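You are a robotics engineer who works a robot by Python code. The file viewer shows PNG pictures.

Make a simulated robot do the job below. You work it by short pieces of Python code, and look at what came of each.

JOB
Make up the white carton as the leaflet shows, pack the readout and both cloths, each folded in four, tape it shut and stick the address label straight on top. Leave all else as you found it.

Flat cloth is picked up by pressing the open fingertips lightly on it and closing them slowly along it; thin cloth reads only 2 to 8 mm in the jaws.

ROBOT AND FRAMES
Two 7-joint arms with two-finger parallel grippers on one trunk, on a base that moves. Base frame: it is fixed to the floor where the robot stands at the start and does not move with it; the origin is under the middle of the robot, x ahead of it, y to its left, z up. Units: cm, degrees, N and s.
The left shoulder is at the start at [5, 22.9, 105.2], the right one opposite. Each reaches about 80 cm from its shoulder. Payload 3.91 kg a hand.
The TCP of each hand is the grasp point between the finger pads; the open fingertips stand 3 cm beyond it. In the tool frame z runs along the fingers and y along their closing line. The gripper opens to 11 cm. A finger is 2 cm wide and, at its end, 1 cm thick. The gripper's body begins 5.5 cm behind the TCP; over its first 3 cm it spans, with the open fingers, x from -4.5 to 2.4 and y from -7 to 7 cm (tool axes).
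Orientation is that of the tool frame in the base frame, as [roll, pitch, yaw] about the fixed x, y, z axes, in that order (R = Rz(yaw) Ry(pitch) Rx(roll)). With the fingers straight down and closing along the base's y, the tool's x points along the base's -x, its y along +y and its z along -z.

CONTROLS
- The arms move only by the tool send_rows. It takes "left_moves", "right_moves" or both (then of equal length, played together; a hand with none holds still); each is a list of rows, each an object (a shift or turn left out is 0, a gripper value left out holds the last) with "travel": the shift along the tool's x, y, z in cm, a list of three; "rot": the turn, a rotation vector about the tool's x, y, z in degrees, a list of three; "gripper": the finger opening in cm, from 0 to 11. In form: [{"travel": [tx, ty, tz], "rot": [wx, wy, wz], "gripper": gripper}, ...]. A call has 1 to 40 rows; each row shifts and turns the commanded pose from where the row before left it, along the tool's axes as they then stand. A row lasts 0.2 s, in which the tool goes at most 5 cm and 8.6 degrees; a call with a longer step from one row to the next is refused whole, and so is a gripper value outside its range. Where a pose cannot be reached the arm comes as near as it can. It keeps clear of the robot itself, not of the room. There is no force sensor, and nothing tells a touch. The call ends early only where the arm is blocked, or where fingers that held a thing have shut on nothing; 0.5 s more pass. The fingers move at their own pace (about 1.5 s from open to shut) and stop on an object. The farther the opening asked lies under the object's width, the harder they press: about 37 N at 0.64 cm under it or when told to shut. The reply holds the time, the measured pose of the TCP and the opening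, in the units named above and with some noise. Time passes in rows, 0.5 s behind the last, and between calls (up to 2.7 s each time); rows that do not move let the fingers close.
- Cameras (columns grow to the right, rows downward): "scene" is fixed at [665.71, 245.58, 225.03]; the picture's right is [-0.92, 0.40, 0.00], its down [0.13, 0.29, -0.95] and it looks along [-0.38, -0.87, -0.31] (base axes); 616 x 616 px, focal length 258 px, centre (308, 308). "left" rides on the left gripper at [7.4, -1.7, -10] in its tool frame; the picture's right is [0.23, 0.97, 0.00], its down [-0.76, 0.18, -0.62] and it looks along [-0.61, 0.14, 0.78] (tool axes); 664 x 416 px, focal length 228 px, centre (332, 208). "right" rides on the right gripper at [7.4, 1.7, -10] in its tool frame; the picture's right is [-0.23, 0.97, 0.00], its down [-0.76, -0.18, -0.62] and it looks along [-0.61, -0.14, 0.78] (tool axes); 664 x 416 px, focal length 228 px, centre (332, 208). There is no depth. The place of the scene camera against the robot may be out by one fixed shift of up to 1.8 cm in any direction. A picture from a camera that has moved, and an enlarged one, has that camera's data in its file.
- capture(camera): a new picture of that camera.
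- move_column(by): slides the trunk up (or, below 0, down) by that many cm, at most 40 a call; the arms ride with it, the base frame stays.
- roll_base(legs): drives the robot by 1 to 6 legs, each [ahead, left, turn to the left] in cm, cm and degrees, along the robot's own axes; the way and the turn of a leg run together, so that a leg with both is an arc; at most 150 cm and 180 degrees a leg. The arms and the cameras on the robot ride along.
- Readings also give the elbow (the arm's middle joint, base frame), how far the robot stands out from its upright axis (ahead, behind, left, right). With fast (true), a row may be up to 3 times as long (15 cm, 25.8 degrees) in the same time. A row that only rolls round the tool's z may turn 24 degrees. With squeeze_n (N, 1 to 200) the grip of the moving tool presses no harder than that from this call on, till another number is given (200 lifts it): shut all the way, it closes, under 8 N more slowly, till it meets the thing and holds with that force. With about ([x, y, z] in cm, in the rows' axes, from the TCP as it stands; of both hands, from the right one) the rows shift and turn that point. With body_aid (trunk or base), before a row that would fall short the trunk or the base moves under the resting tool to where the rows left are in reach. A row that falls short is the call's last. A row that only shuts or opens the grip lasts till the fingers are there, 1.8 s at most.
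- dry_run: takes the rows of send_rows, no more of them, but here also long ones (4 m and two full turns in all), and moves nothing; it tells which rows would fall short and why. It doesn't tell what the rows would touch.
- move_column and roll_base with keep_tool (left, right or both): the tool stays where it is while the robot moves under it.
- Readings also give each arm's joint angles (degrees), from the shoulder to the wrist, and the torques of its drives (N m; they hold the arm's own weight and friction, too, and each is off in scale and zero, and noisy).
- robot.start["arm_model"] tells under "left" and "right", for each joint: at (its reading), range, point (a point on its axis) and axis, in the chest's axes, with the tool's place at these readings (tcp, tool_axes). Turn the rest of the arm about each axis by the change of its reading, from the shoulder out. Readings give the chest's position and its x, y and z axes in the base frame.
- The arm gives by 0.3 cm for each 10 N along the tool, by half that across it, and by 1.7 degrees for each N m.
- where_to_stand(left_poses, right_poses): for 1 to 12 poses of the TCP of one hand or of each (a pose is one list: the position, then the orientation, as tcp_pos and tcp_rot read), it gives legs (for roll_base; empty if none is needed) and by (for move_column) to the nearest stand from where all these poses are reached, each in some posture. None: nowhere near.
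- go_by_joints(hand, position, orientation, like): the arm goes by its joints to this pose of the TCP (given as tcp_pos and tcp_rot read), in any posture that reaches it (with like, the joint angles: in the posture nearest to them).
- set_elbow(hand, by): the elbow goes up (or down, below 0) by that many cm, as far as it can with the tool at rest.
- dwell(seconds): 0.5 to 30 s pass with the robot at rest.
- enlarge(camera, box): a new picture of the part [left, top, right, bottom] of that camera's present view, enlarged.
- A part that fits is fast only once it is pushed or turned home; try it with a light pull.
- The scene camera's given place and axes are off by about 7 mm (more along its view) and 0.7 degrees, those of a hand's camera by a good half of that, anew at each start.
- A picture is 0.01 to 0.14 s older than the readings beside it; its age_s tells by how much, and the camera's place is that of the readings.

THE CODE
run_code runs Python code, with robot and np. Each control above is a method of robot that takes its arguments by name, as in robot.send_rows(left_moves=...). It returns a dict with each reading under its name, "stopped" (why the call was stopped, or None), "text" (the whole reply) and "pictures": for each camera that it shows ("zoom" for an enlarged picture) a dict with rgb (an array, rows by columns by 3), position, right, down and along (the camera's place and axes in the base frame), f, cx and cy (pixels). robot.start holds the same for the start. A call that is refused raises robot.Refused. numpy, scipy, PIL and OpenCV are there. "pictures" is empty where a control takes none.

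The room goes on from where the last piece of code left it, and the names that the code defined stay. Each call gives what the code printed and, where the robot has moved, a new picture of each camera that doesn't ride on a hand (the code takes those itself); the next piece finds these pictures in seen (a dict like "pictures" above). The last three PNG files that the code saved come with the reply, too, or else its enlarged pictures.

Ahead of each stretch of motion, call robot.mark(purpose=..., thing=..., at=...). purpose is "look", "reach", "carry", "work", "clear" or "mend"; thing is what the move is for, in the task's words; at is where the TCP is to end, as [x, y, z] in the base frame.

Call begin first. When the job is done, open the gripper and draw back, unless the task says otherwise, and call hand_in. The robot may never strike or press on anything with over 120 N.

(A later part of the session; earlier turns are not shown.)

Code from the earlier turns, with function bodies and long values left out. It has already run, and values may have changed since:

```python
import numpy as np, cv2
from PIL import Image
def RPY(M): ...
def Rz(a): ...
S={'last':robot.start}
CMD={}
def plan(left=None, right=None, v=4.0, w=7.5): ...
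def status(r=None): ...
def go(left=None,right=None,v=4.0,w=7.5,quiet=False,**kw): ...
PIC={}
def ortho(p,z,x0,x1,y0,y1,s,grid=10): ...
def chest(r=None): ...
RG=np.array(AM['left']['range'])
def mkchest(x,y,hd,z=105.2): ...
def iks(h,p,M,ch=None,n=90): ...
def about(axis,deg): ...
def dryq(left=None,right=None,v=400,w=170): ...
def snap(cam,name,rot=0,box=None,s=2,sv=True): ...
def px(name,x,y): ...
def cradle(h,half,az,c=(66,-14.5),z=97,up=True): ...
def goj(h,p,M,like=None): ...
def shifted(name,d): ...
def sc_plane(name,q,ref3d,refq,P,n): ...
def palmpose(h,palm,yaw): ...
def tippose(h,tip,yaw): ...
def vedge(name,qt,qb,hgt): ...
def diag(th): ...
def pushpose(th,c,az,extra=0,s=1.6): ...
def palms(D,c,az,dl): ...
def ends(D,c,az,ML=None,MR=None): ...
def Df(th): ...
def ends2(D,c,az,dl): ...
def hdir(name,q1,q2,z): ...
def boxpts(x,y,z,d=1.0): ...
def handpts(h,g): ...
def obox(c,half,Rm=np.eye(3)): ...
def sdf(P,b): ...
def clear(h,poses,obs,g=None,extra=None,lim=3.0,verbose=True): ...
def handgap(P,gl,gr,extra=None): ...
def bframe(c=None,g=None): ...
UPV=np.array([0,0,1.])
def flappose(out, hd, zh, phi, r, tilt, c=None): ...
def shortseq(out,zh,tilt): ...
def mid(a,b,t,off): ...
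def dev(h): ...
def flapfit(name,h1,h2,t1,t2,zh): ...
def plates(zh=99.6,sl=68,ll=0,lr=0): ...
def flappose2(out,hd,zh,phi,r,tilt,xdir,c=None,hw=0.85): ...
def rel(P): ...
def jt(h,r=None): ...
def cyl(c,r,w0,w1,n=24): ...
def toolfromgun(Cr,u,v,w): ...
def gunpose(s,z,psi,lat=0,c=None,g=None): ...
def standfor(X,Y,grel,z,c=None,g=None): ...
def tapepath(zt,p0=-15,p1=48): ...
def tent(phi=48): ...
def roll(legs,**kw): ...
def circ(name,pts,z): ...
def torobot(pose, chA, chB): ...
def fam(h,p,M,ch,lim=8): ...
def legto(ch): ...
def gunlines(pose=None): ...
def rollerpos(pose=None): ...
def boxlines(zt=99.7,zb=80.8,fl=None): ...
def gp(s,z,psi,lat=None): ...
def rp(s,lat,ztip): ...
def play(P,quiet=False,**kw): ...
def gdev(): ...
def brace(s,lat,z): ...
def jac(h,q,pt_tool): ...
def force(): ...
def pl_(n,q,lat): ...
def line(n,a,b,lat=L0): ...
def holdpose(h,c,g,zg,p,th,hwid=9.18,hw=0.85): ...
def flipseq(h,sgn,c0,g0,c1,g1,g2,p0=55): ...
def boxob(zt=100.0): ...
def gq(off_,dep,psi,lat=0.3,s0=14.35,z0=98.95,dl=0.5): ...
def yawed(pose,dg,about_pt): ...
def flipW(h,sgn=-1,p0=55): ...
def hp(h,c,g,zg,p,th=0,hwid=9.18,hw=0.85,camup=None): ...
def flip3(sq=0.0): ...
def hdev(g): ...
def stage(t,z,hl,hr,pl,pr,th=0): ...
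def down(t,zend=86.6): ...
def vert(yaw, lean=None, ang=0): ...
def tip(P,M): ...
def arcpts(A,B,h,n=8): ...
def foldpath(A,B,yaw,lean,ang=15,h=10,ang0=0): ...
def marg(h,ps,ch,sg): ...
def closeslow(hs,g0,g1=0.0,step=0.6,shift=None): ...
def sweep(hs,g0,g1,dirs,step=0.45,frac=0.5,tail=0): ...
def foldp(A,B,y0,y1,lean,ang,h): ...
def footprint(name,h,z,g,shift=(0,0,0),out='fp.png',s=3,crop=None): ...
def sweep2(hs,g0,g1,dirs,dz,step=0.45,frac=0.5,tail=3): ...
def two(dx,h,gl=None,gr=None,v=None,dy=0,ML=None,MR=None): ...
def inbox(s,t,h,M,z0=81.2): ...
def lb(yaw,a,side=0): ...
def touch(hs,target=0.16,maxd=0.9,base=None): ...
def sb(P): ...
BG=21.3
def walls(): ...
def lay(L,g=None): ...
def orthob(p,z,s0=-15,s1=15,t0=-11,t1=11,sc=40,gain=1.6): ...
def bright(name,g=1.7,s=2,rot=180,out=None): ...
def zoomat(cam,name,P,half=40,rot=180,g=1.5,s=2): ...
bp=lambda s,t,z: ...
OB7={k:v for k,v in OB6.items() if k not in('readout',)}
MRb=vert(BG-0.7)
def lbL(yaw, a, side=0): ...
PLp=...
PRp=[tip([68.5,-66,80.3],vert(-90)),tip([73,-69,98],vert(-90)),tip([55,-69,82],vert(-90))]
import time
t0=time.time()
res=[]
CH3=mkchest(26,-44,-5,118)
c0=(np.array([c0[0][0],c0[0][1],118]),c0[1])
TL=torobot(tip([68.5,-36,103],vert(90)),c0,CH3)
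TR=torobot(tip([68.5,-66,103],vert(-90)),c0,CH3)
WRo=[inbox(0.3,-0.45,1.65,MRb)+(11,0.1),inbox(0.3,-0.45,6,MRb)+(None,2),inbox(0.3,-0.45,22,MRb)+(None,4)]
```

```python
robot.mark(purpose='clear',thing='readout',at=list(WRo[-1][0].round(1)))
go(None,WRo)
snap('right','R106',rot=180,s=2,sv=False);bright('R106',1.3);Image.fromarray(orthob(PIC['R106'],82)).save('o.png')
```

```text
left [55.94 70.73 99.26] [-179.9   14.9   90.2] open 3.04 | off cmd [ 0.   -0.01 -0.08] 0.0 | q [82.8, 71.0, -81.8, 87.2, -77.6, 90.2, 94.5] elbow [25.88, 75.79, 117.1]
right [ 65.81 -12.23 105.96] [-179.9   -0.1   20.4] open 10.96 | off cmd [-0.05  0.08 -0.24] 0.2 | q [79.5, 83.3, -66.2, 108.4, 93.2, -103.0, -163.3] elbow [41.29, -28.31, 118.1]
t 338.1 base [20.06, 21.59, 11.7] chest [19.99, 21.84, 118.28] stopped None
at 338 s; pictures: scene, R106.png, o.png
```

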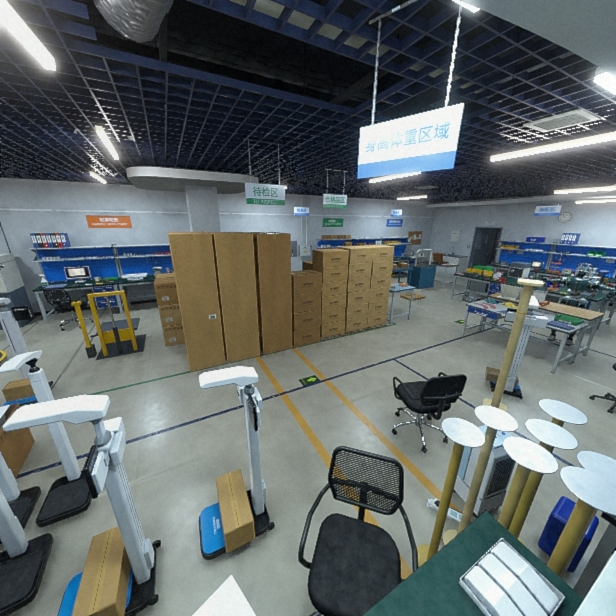

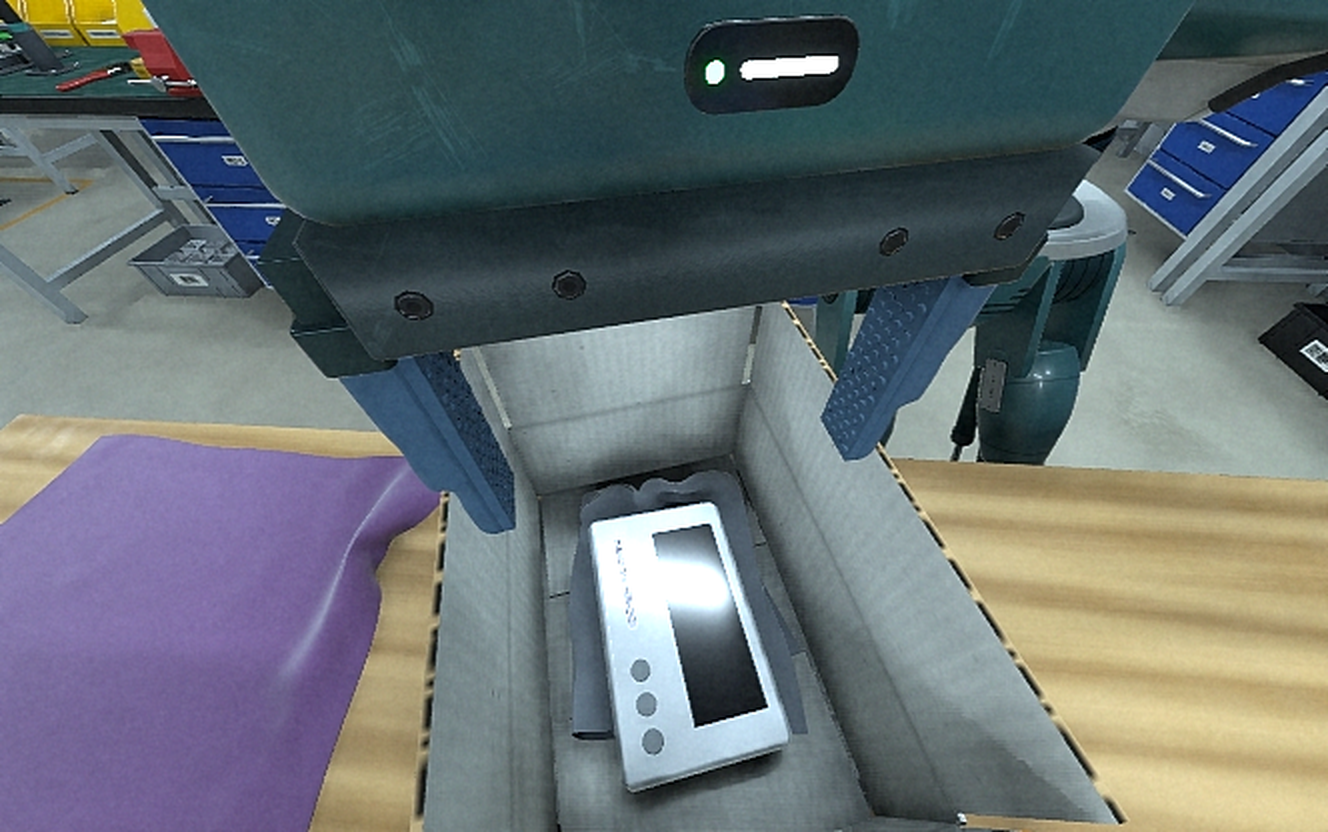

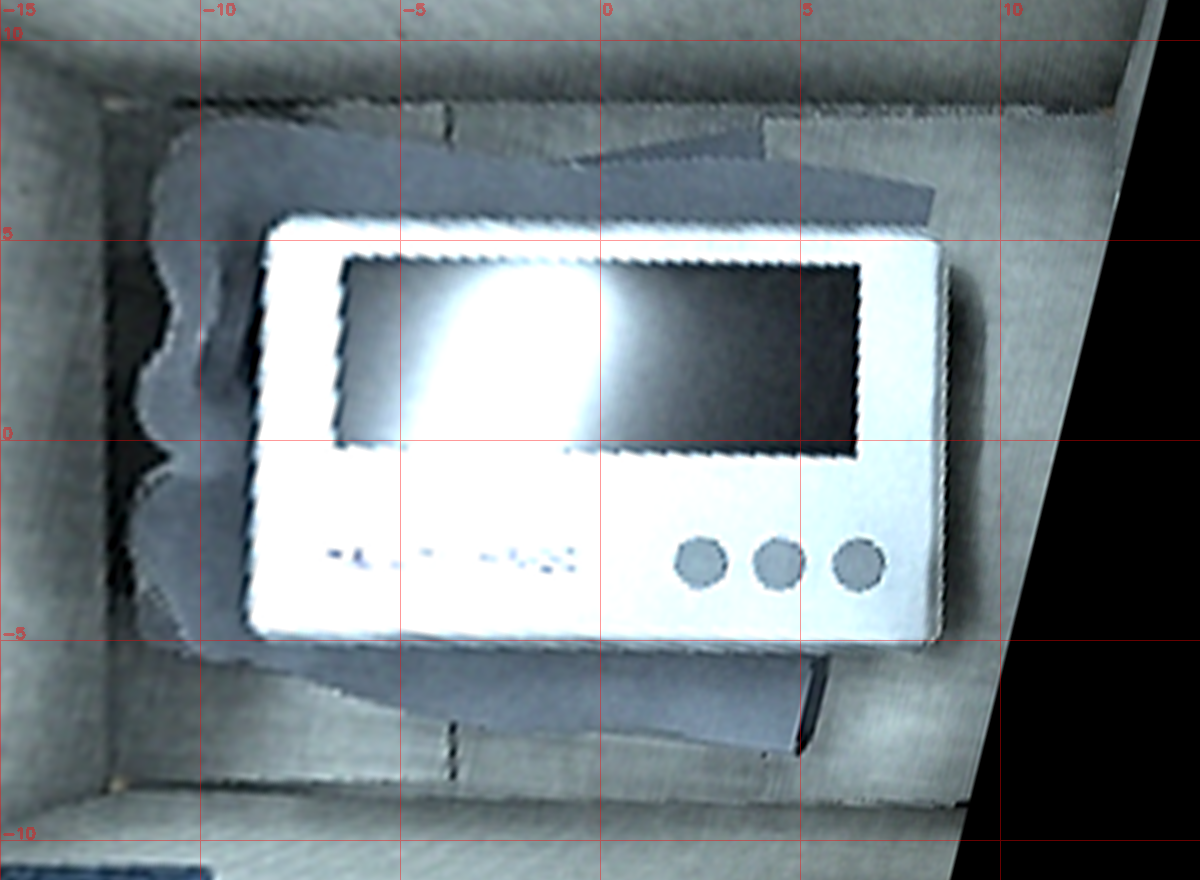

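```python
robot.mark(purpose='reach',thing='purple cloth',at=[68.5,-66,106])
go([TL+(5.8,)],[TR+(5.8,)],v=4.5,w=8.3)
leg=legto(CH3);print(leg)
roll([leg])
snap('left','L71',rot=0,s=2);snap('right','R107',rot=0,s=2)
a=ortho(PIC['L71'],80.5,45,90,-80,-20,18,5);b=ortho(PIC['R107'],80.7,45,90,-80,-20,18,5)
Image.fromarray(np.vstack([a,b])).save('o.png')
```

```text
left [ 58.22  41.9  106.04] [-179.9    0.1  107. ] open 5.83 | off cmd [-0.05  0.01  0.03] 0.2 | q [96.7, 36.2, -84.8, 108.5, -81.8, 96.9, 168.1] elbow [42.09, 66.98, 121.1]
right [ 66.98  13.31 105.88] [179.9   0.1 -73.4] open 5.83 | off cmd [-0.02  0.12 -0.15] 0.4 | q [91.0, 44.0, -78.4, 105.4, 94.1, -101.5, -32.8] elbow [56.89, -14.41, 118.7]
t 341.0 base [20.06, 21.59, 11.7] chest [19.98, 21.85, 117.91] stopped None
[np.float64(2.0435096626734075), np.float64(-66.33395833665286), np.float64(-16.917873112457062)]
left [ 68.25 -36.44 106.01] [-179.9    0.1   89.6] open 5.83 | off cmd [0. 0. 0.] 0.0 | q [96.6, 36.3, -84.8, 108.6, -81.8, 96.8, 168.0] elbow [60.29, -7.72, 121.11]
right [ 68.12 -66.4  105.87] [179.9   0.2 -90.5] open 5.83 | off cmd [0. 0. 0.] 0.0 | q [90.9, 44.2, -78.4, 105.5, 94.1, -101.5, -33.0] elbow [50.21, -89.81, 118.7]
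t 347.1 base [25.9, -44.24, -5.2] chest [25.79, -44.21, 117.91] stopped None
at 347 s; pictures: scene, L71.png, R107.png, o.png
```

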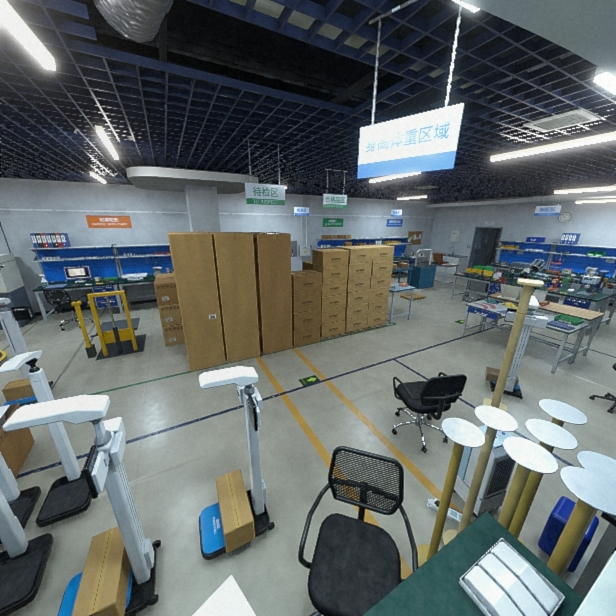

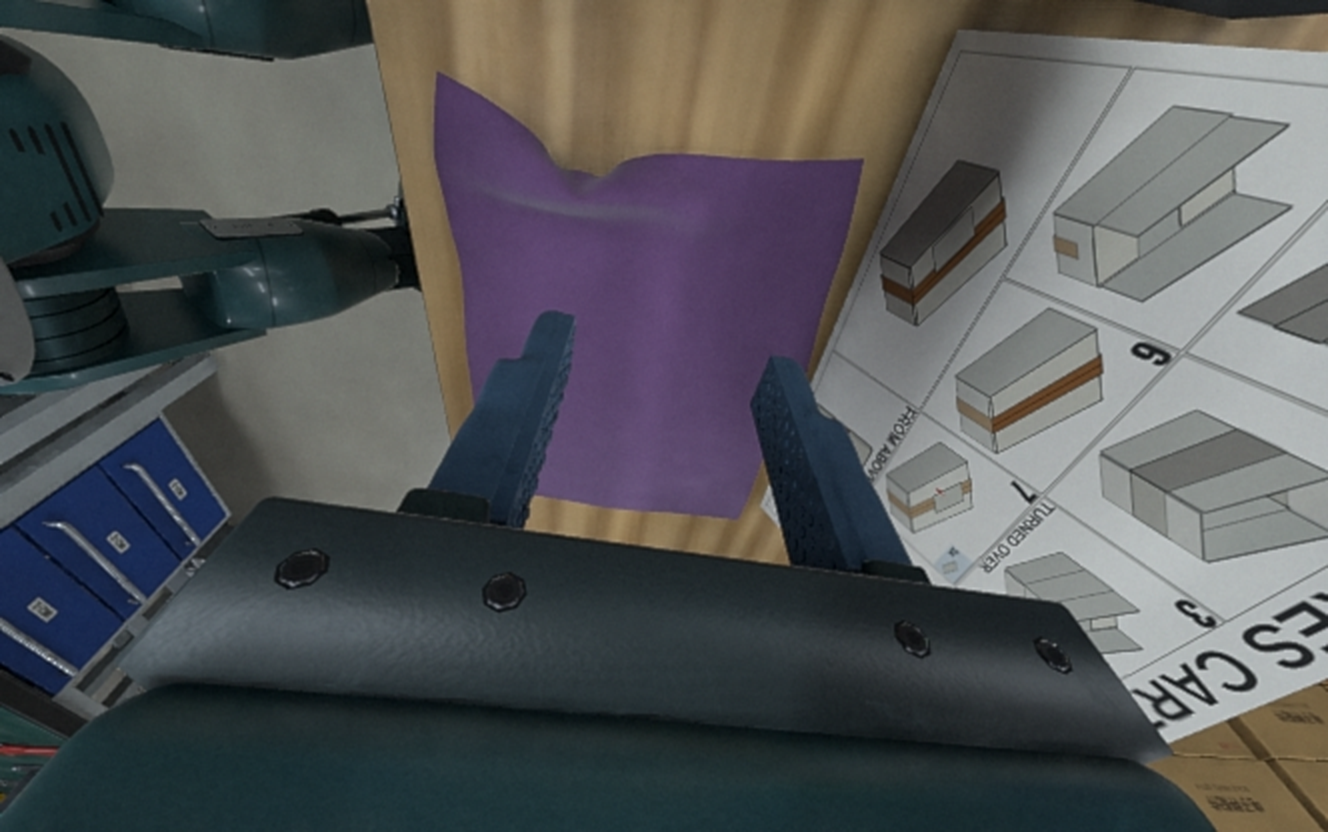

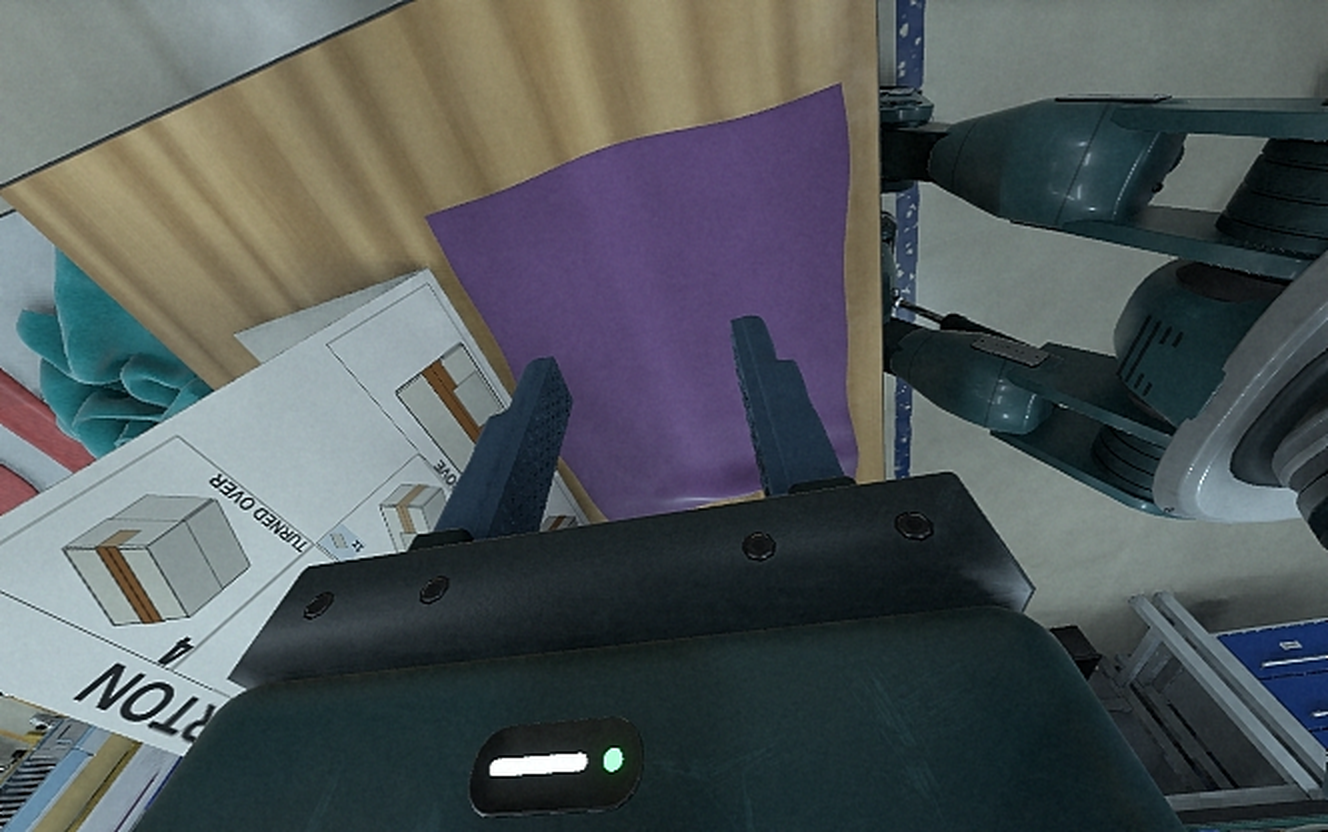

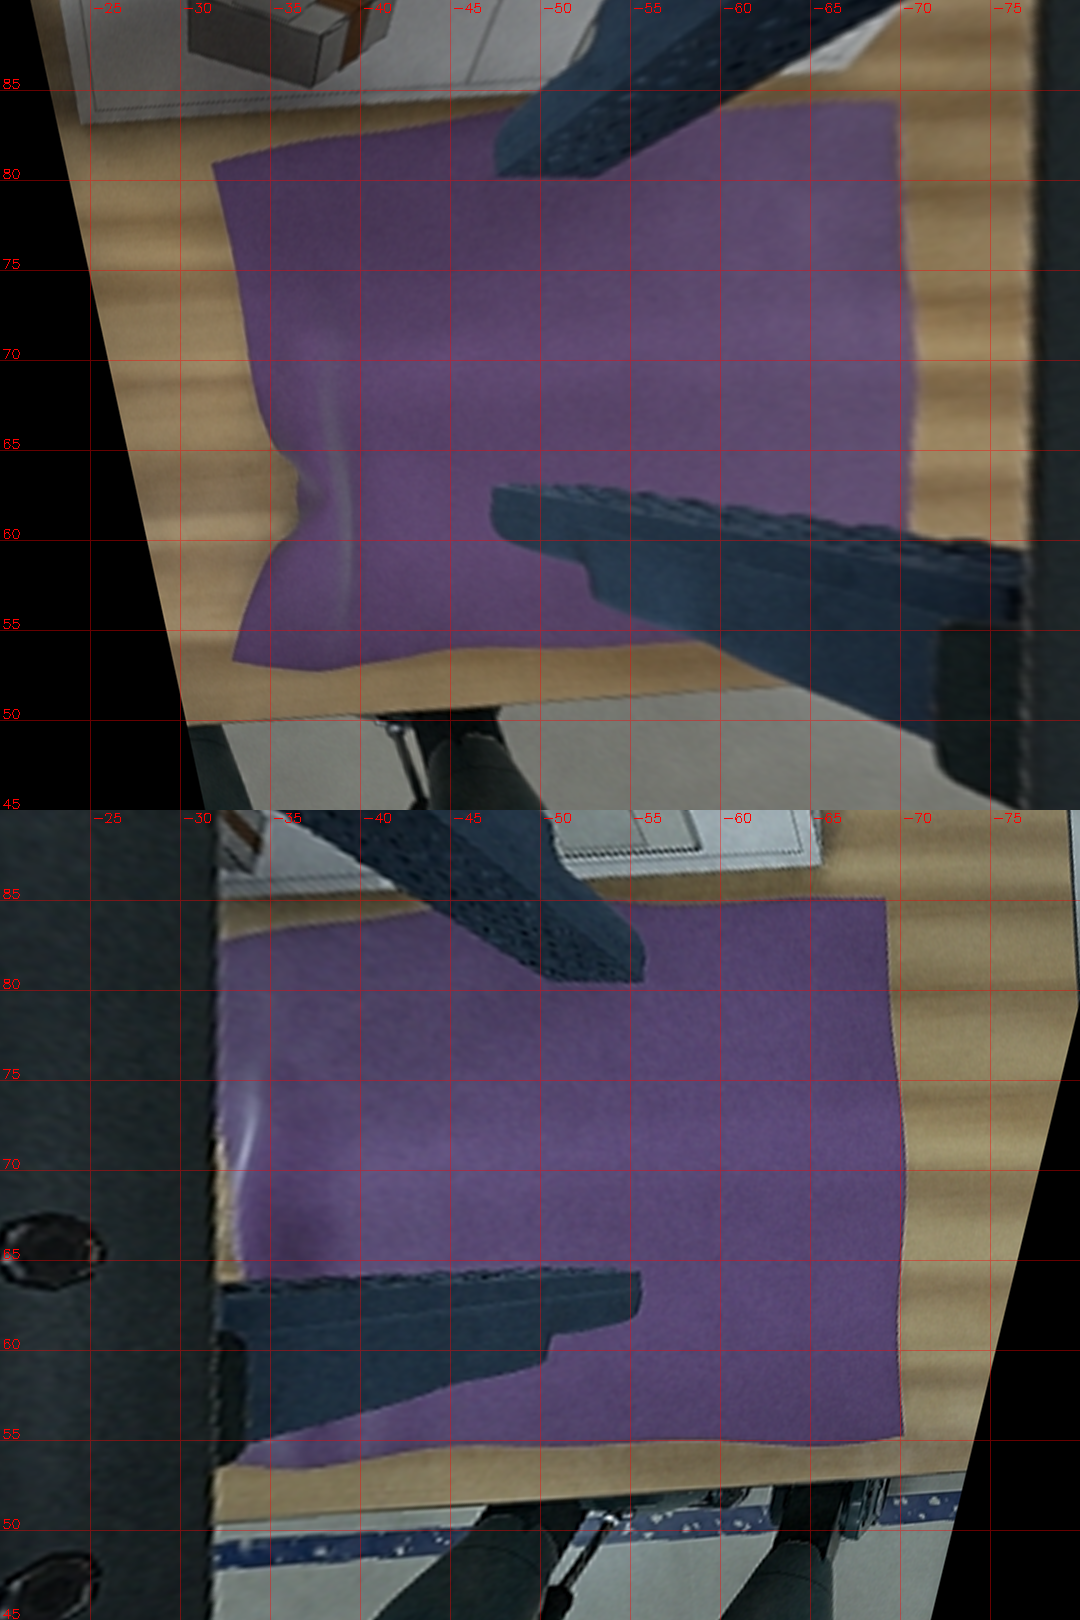

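```python
print(RG)
MLp=vert(93.5);MRp=vert(-86.5)
WL=[tip([67.8,-41,85.5],MLp)+(None,3.5)];WR=[tip([69.6,-65.5,85.7],MRp)+(None,3.5)]
dryq(WL,WR);P=plan(WL,WR);clear('left',P['left'],OB7);clear('right',P['right'],OB7)
robot.mark(purpose='reach',thing='purple cloth',at=[67.8,-41,83.4])
go(WL,WR)
snap('left','L72',rot=0,s=2);snap('right','R108',rot=0,s=2)
a=ortho(PIC['L72'],80.5,45,90,-80,-20,18,5);b=ortho(PIC['R108'],80.7,45,90,-80,-20,18,5)
Image.fromarray(np.vstack([a,b])).save('o.png')
```

```text
[[ -66.  170.]
 [ -23.  147.]
 [-147.  147.]
 [   2.  144.]
 [-164.  164.]
 [-115.  115.]
 [-172.  172.]]
DRY: every row is in reach
left clearance all > 3 of 6
right clearance all > 3 of 6
left [ 67.76 -41.    88.46] [-179.9    0.    93.4] open 5.83 | off cmd [-0.04  0.   -0.04] 0.1 | q [66.8, 27.3, -81.3, 102.9, -110.4, 92.3, 172.4] elbow [60.18, -11.9, 107.0]
right [ 69.55 -65.44  88.66] [179.9   0.1 -86.4] open 5.83 | off cmd [-0.05  0.06 -0.04] 0.2 | q [74.0, 41.0, -87.6, 100.1, 76.8, -84.1, -39.5] elbow [50.5, -88.5, 111.19]
t 348.7 base [25.9, -44.22, -5.2] chest [25.79, -44.19, 117.91] stopped None
at 349 s; pictures: scene, L72.png, R108.png, o.png
```

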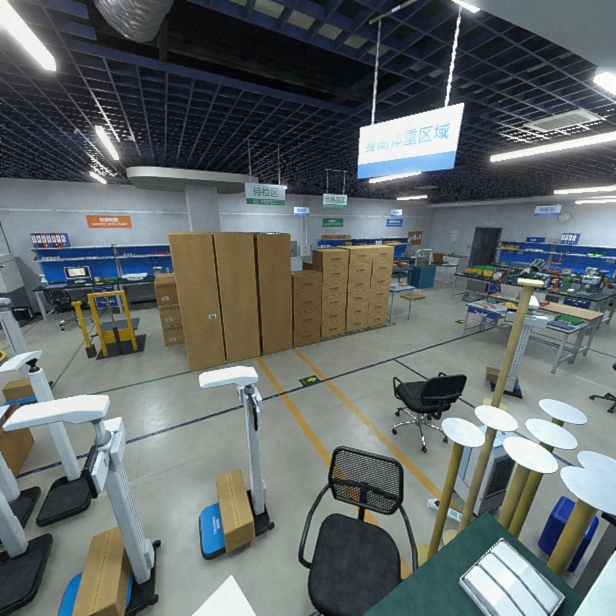

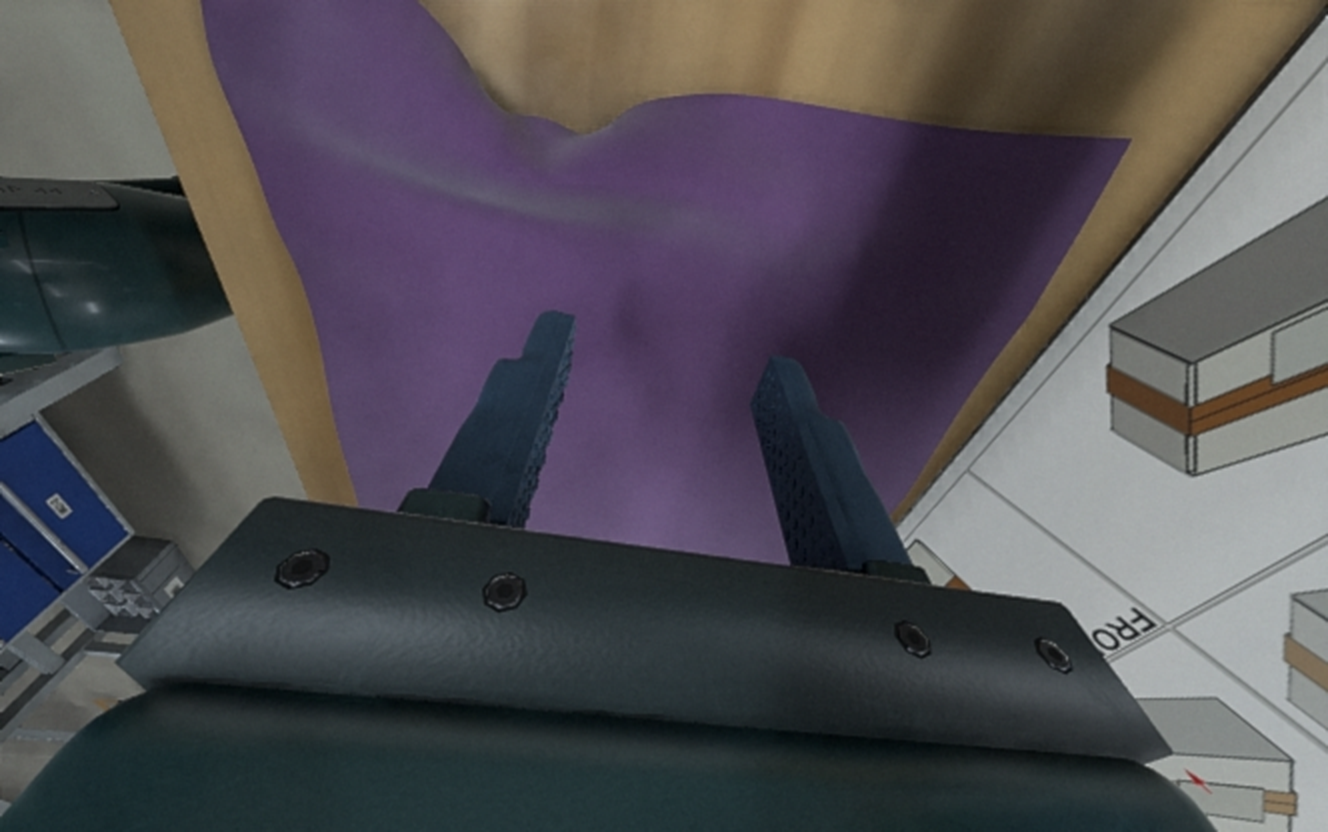

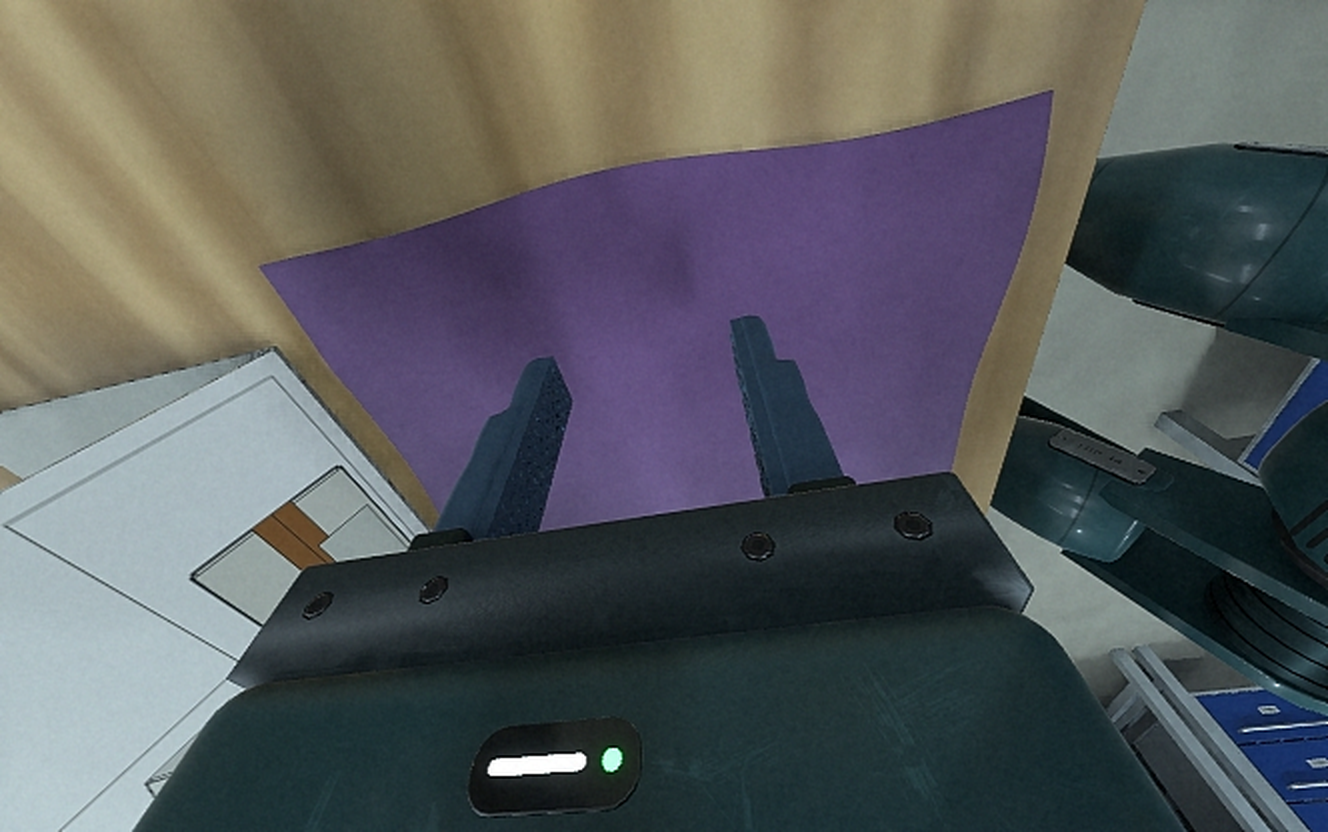

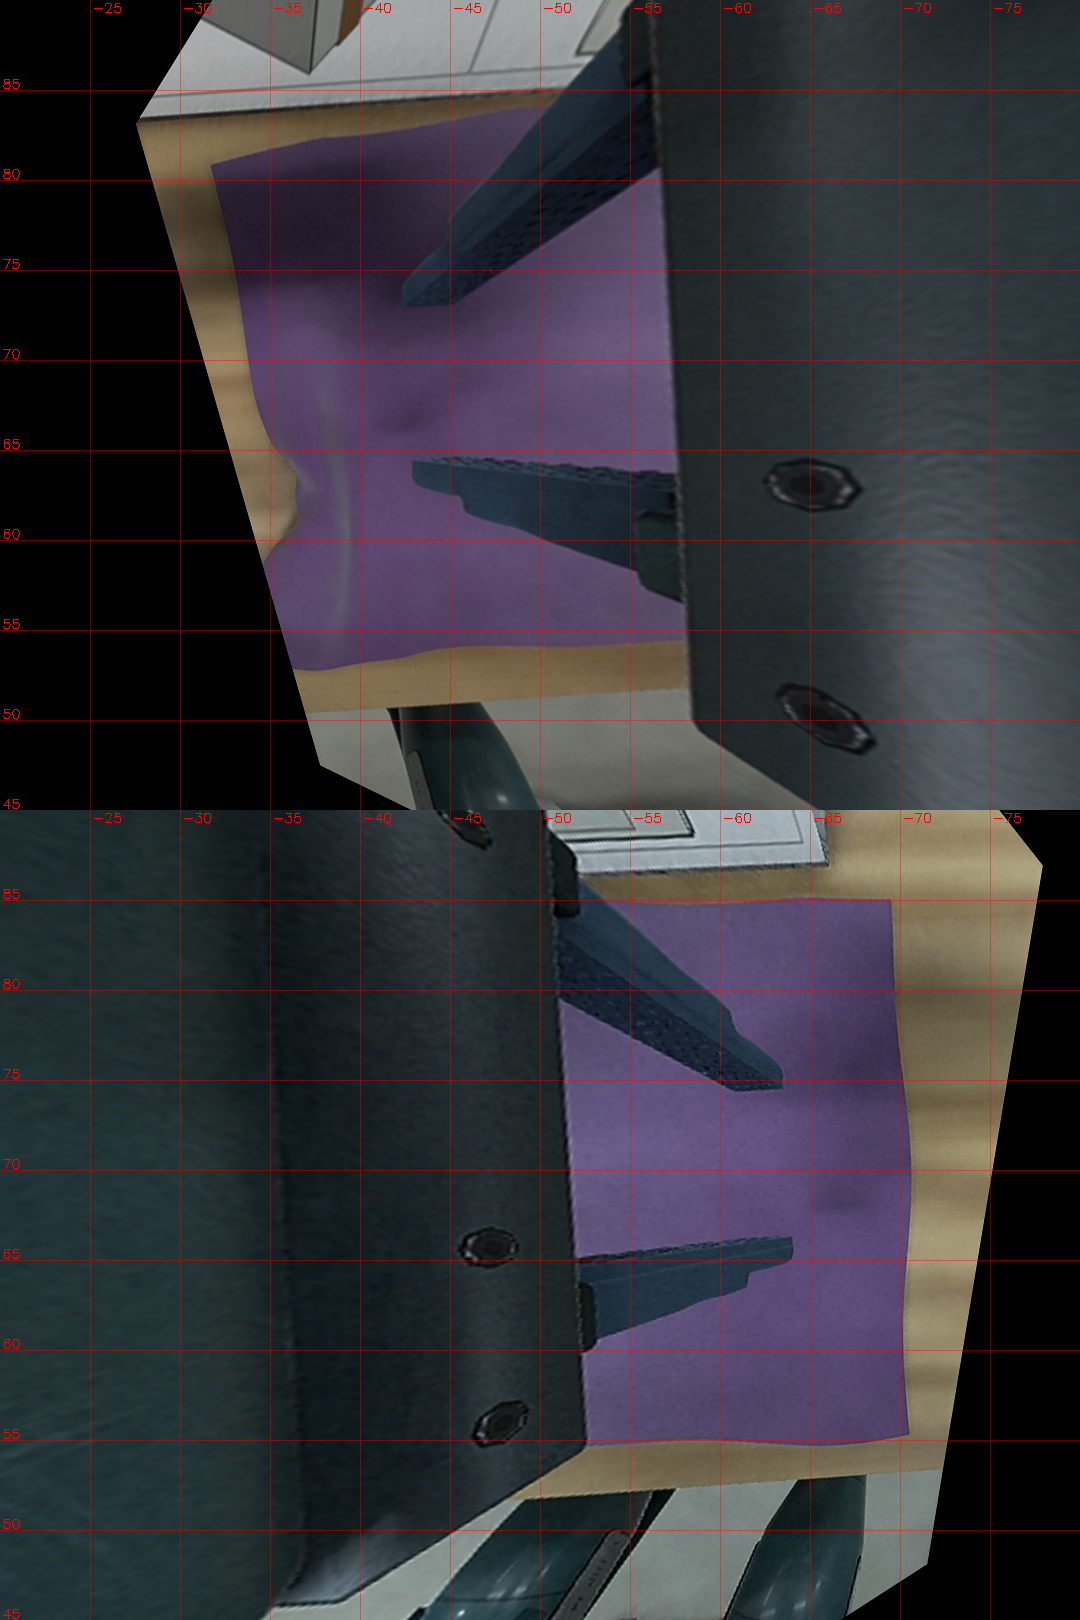

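```python
def opts(h,pose,ch,sg,n=36):
    Q,E,mg=iks(h,pose[0],pose[1],ch,n=n)
    for q,e,m in zip(Q,E,mg):
        if np.sign(q[5])==sg and abs(q[2])<147: print('   ',q.round(0),e.round(0),round(m))
c=chest()
for z in(118,123):
    ch=(np.array([c[0][0],c[0][1],z]),c[1])
    for nm,ps in[('pinch90',tip([67.6,-39.5,80.3],vert(90))),('lay90',tip([56,-41,81.5],vert(90))),('pinch-86',tip([67.6,-39.5,80.3],vert(-86))),('lay-86',tip([56,-41,81.5],vert(-86)))]:
        print(z,nm);opts('left',ps,ch,1)
```

```text
118 pinch90
    [  28.   12.  -40.  101. -151.  114.  141.] [ 49. -18.  92.] 1
    [  34.   17.  -48.  101. -142.  110.  148.] [ 51. -16.  94.] 5
    [  40.   22.  -56.  101. -134.  104.  154.] [ 53. -14.  96.] 11
    [  47.   26.  -66.  101. -127.   98.  159.] [ 56. -12.  99.] 13
    [  55.   28.  -76.  101. -120.   92.  164.] [ 58. -11. 102.] 8
    [  64.   29.  -87.  101. -114.   85.  167.] [ 59. -11. 106.] 5
    [  73.   29.  -97.  101. -108.   78.  170.] [ 61. -11. 109.] 2
118 lay90
    [  32.   22.  -62.  121. -138.  112.  171.] [ 50. -13.  94.] 1
    [  69.   28. -100.  121. -116.   84. -168.] [ 60. -12. 108.] 4
    [  79.   26. -109.  121. -112.   76. -165.] [ 62. -13. 112.] 7
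    [  87.   22. -118.  121. -108.   67. -161.] [ 63. -14. 116.] 11
    [  95.   18. -126.  121. -105.   59. -159.] [ 63. -17. 119.] 13
    [ 102.   13. -132.  121. -102.   50. -156.] [ 63. -19. 123.] 15
    [ 108.    6. -139.  121.  -98.   41. -154.] [ 63. -22. 126.] 8
    [ 113.   -0. -144.  121.  -95.   33. -152.] [ 62. -26. 129.] 3
118 pinch-86
    [  28.   12.  -40.  101. -151.  114.  -35.] [ 49. -18.  92.] 1
    [  34.   17.  -48.  101. -142.  110.  -28.] [ 51. -16.  94.] 5
    [  40.   22.  -56.  101. -134.  104.  -22.] [ 53. -14.  96.] 11
    [  47.   26.  -66.  101. -127.   98.  -17.] [ 56. -12.  99.] 17
    [  55.   28.  -76.  101. -120.   92.  -12.] [ 58. -11. 102.] 23
    [  64.   29.  -87.  101. -114.   85.   -9.] [ 59. -11. 106.] 30
    [  73.   29.  -97.  101. -108.   78.   -6.] [ 61. -11. 109.] 37
    [  81.   27. -108.  101. -103.   70.   -4.] [ 62. -12. 113.] 39
    [  89.   24. -118.  101.  -97.   62.   -2.] [ 63. -13. 116.] 29
    [  96.   20. -127.  101.  -91.   55.   -2.] [ 63. -15. 120.] 20
    [ 102.   15. -135.  101.  -85.   47.   -2.] [ 63. -18. 123.] 12
    [ 107.   10. -143.  101.  -77.   39.   -4.] [ 63. -21. 125.] 4
118 lay-86
    [  32.   22.  -62.  121. -138.  112.   -5.] [ 50. -13.  94.] 3
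    [  40.   26.  -71.  121. -131.  106.    1.] [ 53. -12.  97.] 9
    [  50.   28.  -80.  121. -125.   99.    7.] [ 56. -11. 100.] 16
    [  60.   29.  -90.  121. -120.   91.   12.] [ 58. -11. 104.] 23
    [  69.   28. -100.  121. -116.   84.   16.] [ 60. -12. 108.] 23
    [  79.   26. -109.  121. -112.   76.   19.] [ 62. -13. 112.] 23
    [  87.   22. -118.  121. -108.   67.   23.] [ 63. -14. 116.] 23
    [  95.   18. -126.  121. -105.   59.   25.] [ 63. -17. 119.] 21
    [ 102.   13. -132.  121. -102.   50.   28.] [ 63. -19. 123.] 15
    [ 108.    6. -139.  121.  -98.   41.   30.] [ 63. -22. 126.] 8
    [ 113.   -0. -144.  121.  -95.   33.   32.] [ 62. -26. 129.] 3
123 pinch90
    [  24.   11.  -40.   95. -155.  106.  138.] [ 47. -18.  96.] 9
    [  30.   17.  -48.   95. -147.  103.  145.] [ 50. -16.  97.] 12
    [  36.   21.  -57.   95. -139.   98.  151.] [ 52. -14. 100.] 17
    [  43.   24.  -67.   95. -132.   93.  156.] [ 54. -13. 102.] 16
    [  50.   27.  -77.   95. -125.   87.  161.] [ 56. -12. 105.] 11
    [  58.   28.  -88.   95. -119.   81.  165.] [ 58. -12. 108.] 7
    [  67.   27.  -98.   95. -113.   74.  168.] [ 60. -12. 111.] 4
    [  74.   26. -109.   95. -108.   67.  171.] [ 61. -13. 115.] 1
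123 lay90
    [  12.   13.  -47.  116. -161.  113.  149.] [ 41. -17.  93.] 2
    [  18.   18.  -54.  116. -153.  110.  158.] [ 44. -15.  95.] 5
    [  26.   23.  -63.  116. -145.  106.  165.] [ 47. -13.  97.] 7
    [  62.   27. -101.  116. -123.   81. -171.] [ 59. -12. 109.] 1
    [  71.   25. -111.  116. -119.   73. -166.] [ 61. -13. 113.] 6
    [  80.   22. -119.  116. -115.   66. -162.] [ 62. -15. 117.] 10
    [  87.   17. -127.  116. -112.   58. -158.] [ 63. -17. 120.] 14
    [  93.   12. -135.  116. -109.   50. -155.] [ 64. -20. 123.] 12
    [  99.    5. -141.  116. -107.   41. -151.] [ 64. -23. 126.] 6
    [ 104.   -1. -147.  116. -104.   33. -147.] [ 63. -27. 129.] 0
123 pinch-86
    [  24.   11.  -40.   95. -155.  106.  -38.] [ 47. -18.  96.] 9
    [  30.   17.  -48.   95. -147.  103.  -31.] [ 50. -16.  97.] 12
    [  36.   21.  -57.   95. -139.   98.  -25.] [ 52. -14. 100.] 17
    [  43.   24.  -67.   95. -132.   93.  -20.] [ 54. -13. 102.] 22
    [  50.   27.  -77.   95. -125.   87.  -15.] [ 56. -12. 105.] 28
    [  58.   28.  -88.   95. -119.   81.  -11.] [ 58. -12. 108.] 34
    [  67.   27.  -98.   95. -113.   74.   -8.] [ 60. -12. 111.] 41
    [  74.   26. -109.   95. -108.   67.   -5.] [ 61. -13. 115.] 38
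    [  82.   23. -118.   95. -102.   60.   -3.] [ 63. -14. 118.] 29
    [  88.   19. -128.   95.  -96.   52.   -1.] [ 63. -16. 121.] 19
    [  94.   14. -136.   95.  -90.   45.   -1.] [ 64. -19. 124.] 11
    [  99.    8. -144.   95.  -83.   37.   -2.] [ 64. -21. 126.] 3
123 lay-86
    [  12.   13.  -47.  116. -161.  113.  -27.] [ 41. -17.  93.] 2
    [  18.   18.  -54.  116. -153.  110.  -18.] [ 44. -15.  95.] 5
    [  26.   23.  -63.  116. -145.  106.  -11.] [ 47. -13.  97.] 9
    [  34.   26.  -72.  116. -139.  100.   -4.] [ 51. -12. 100.] 15
    [  43.   28.  -81.  116. -133.   94.    2.] [ 54. -11. 103.] 21
    [  53.   28.  -91.  116. -128.   88.    8.] [ 57. -11. 106.] 27
    [  62.   27. -101.  116. -123.   81.   13.] [ 59. -12. 109.] 28
    [  71.   25. -111.  116. -119.   73.   18.] [ 61. -13. 113.] 28
    [  80.   22. -119.  116. -115.   66.   22.] [ 62. -15. 117.] 28
    [  87.   17. -127.  116. -112.   58.   26.] [ 63. -17. 120.] 20
    [  93.   12. -135.  116. -109.   50.   29.] [ 64. -20. 123.] 12
    [  99.    5. -141.  116. -107.   41.   33.] [ 64. -23. 126.] 6
    [ 104.   -1. -147.  116. -104.   33.   37.] [ 63. -27. 129.] 0
at 349 s; pictures: none, as the robot has not moved
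```

```python
def spin(h,deg):
    # roll about the tool's z so that the yaw changes by deg (hand pointing down)
    n=int(np.ceil(abs(deg)/23));rows=[{'rot':[0,0,float(-deg/n)]} for _ in range(n)]
    r=robot.send_rows(**{h+'_moves':rows});S['last']=r
    CMD[h]=(CMD[h][0],CMD[h][1]@Rz(-deg));status();return r
print(robot.dry_run(left_moves=[{'rot':[0,0,22.4]}]*8)['text'])
robot.mark(purpose='reach',thing='purple cloth',at=[67.6,-39.5,83.4])
spin('left',-179.2)
snap('left','L73',rot=180,s=2);snap('scene','Sz',box=[495,265,560,330],s=2)
Image.fromarray(ortho(PIC['L73'],80.5,45,90,-70,-10,18,5)).save('o.png')
```

```text
every row is in reach
left [ 67.86 -40.99  88.48] [179.9   0.1 -85.9] open 5.83 | off cmd [ 0.06  0.01 -0.02] 0.2 | q [78.4, 27.6, -95.2, 102.8, -102.4, 82.2, -4.0] elbow [61.7, -11.9, 112.0]
right [ 69.55 -65.43  88.71] [180.    0.1 -86.4] open 5.83 | off cmd [-0.05  0.07  0.01] 0.1 | q [74.0, 41.1, -87.6, 100.2, 76.7, -84.1, -39.4] elbow [50.5, -88.5, 111.19]
t 350.7 base [25.9, -44.22, -5.2] chest [25.8, -44.21, 117.93] stopped None
at 351 s; pictures: scene, L73.png, Sz.png, o.png
```

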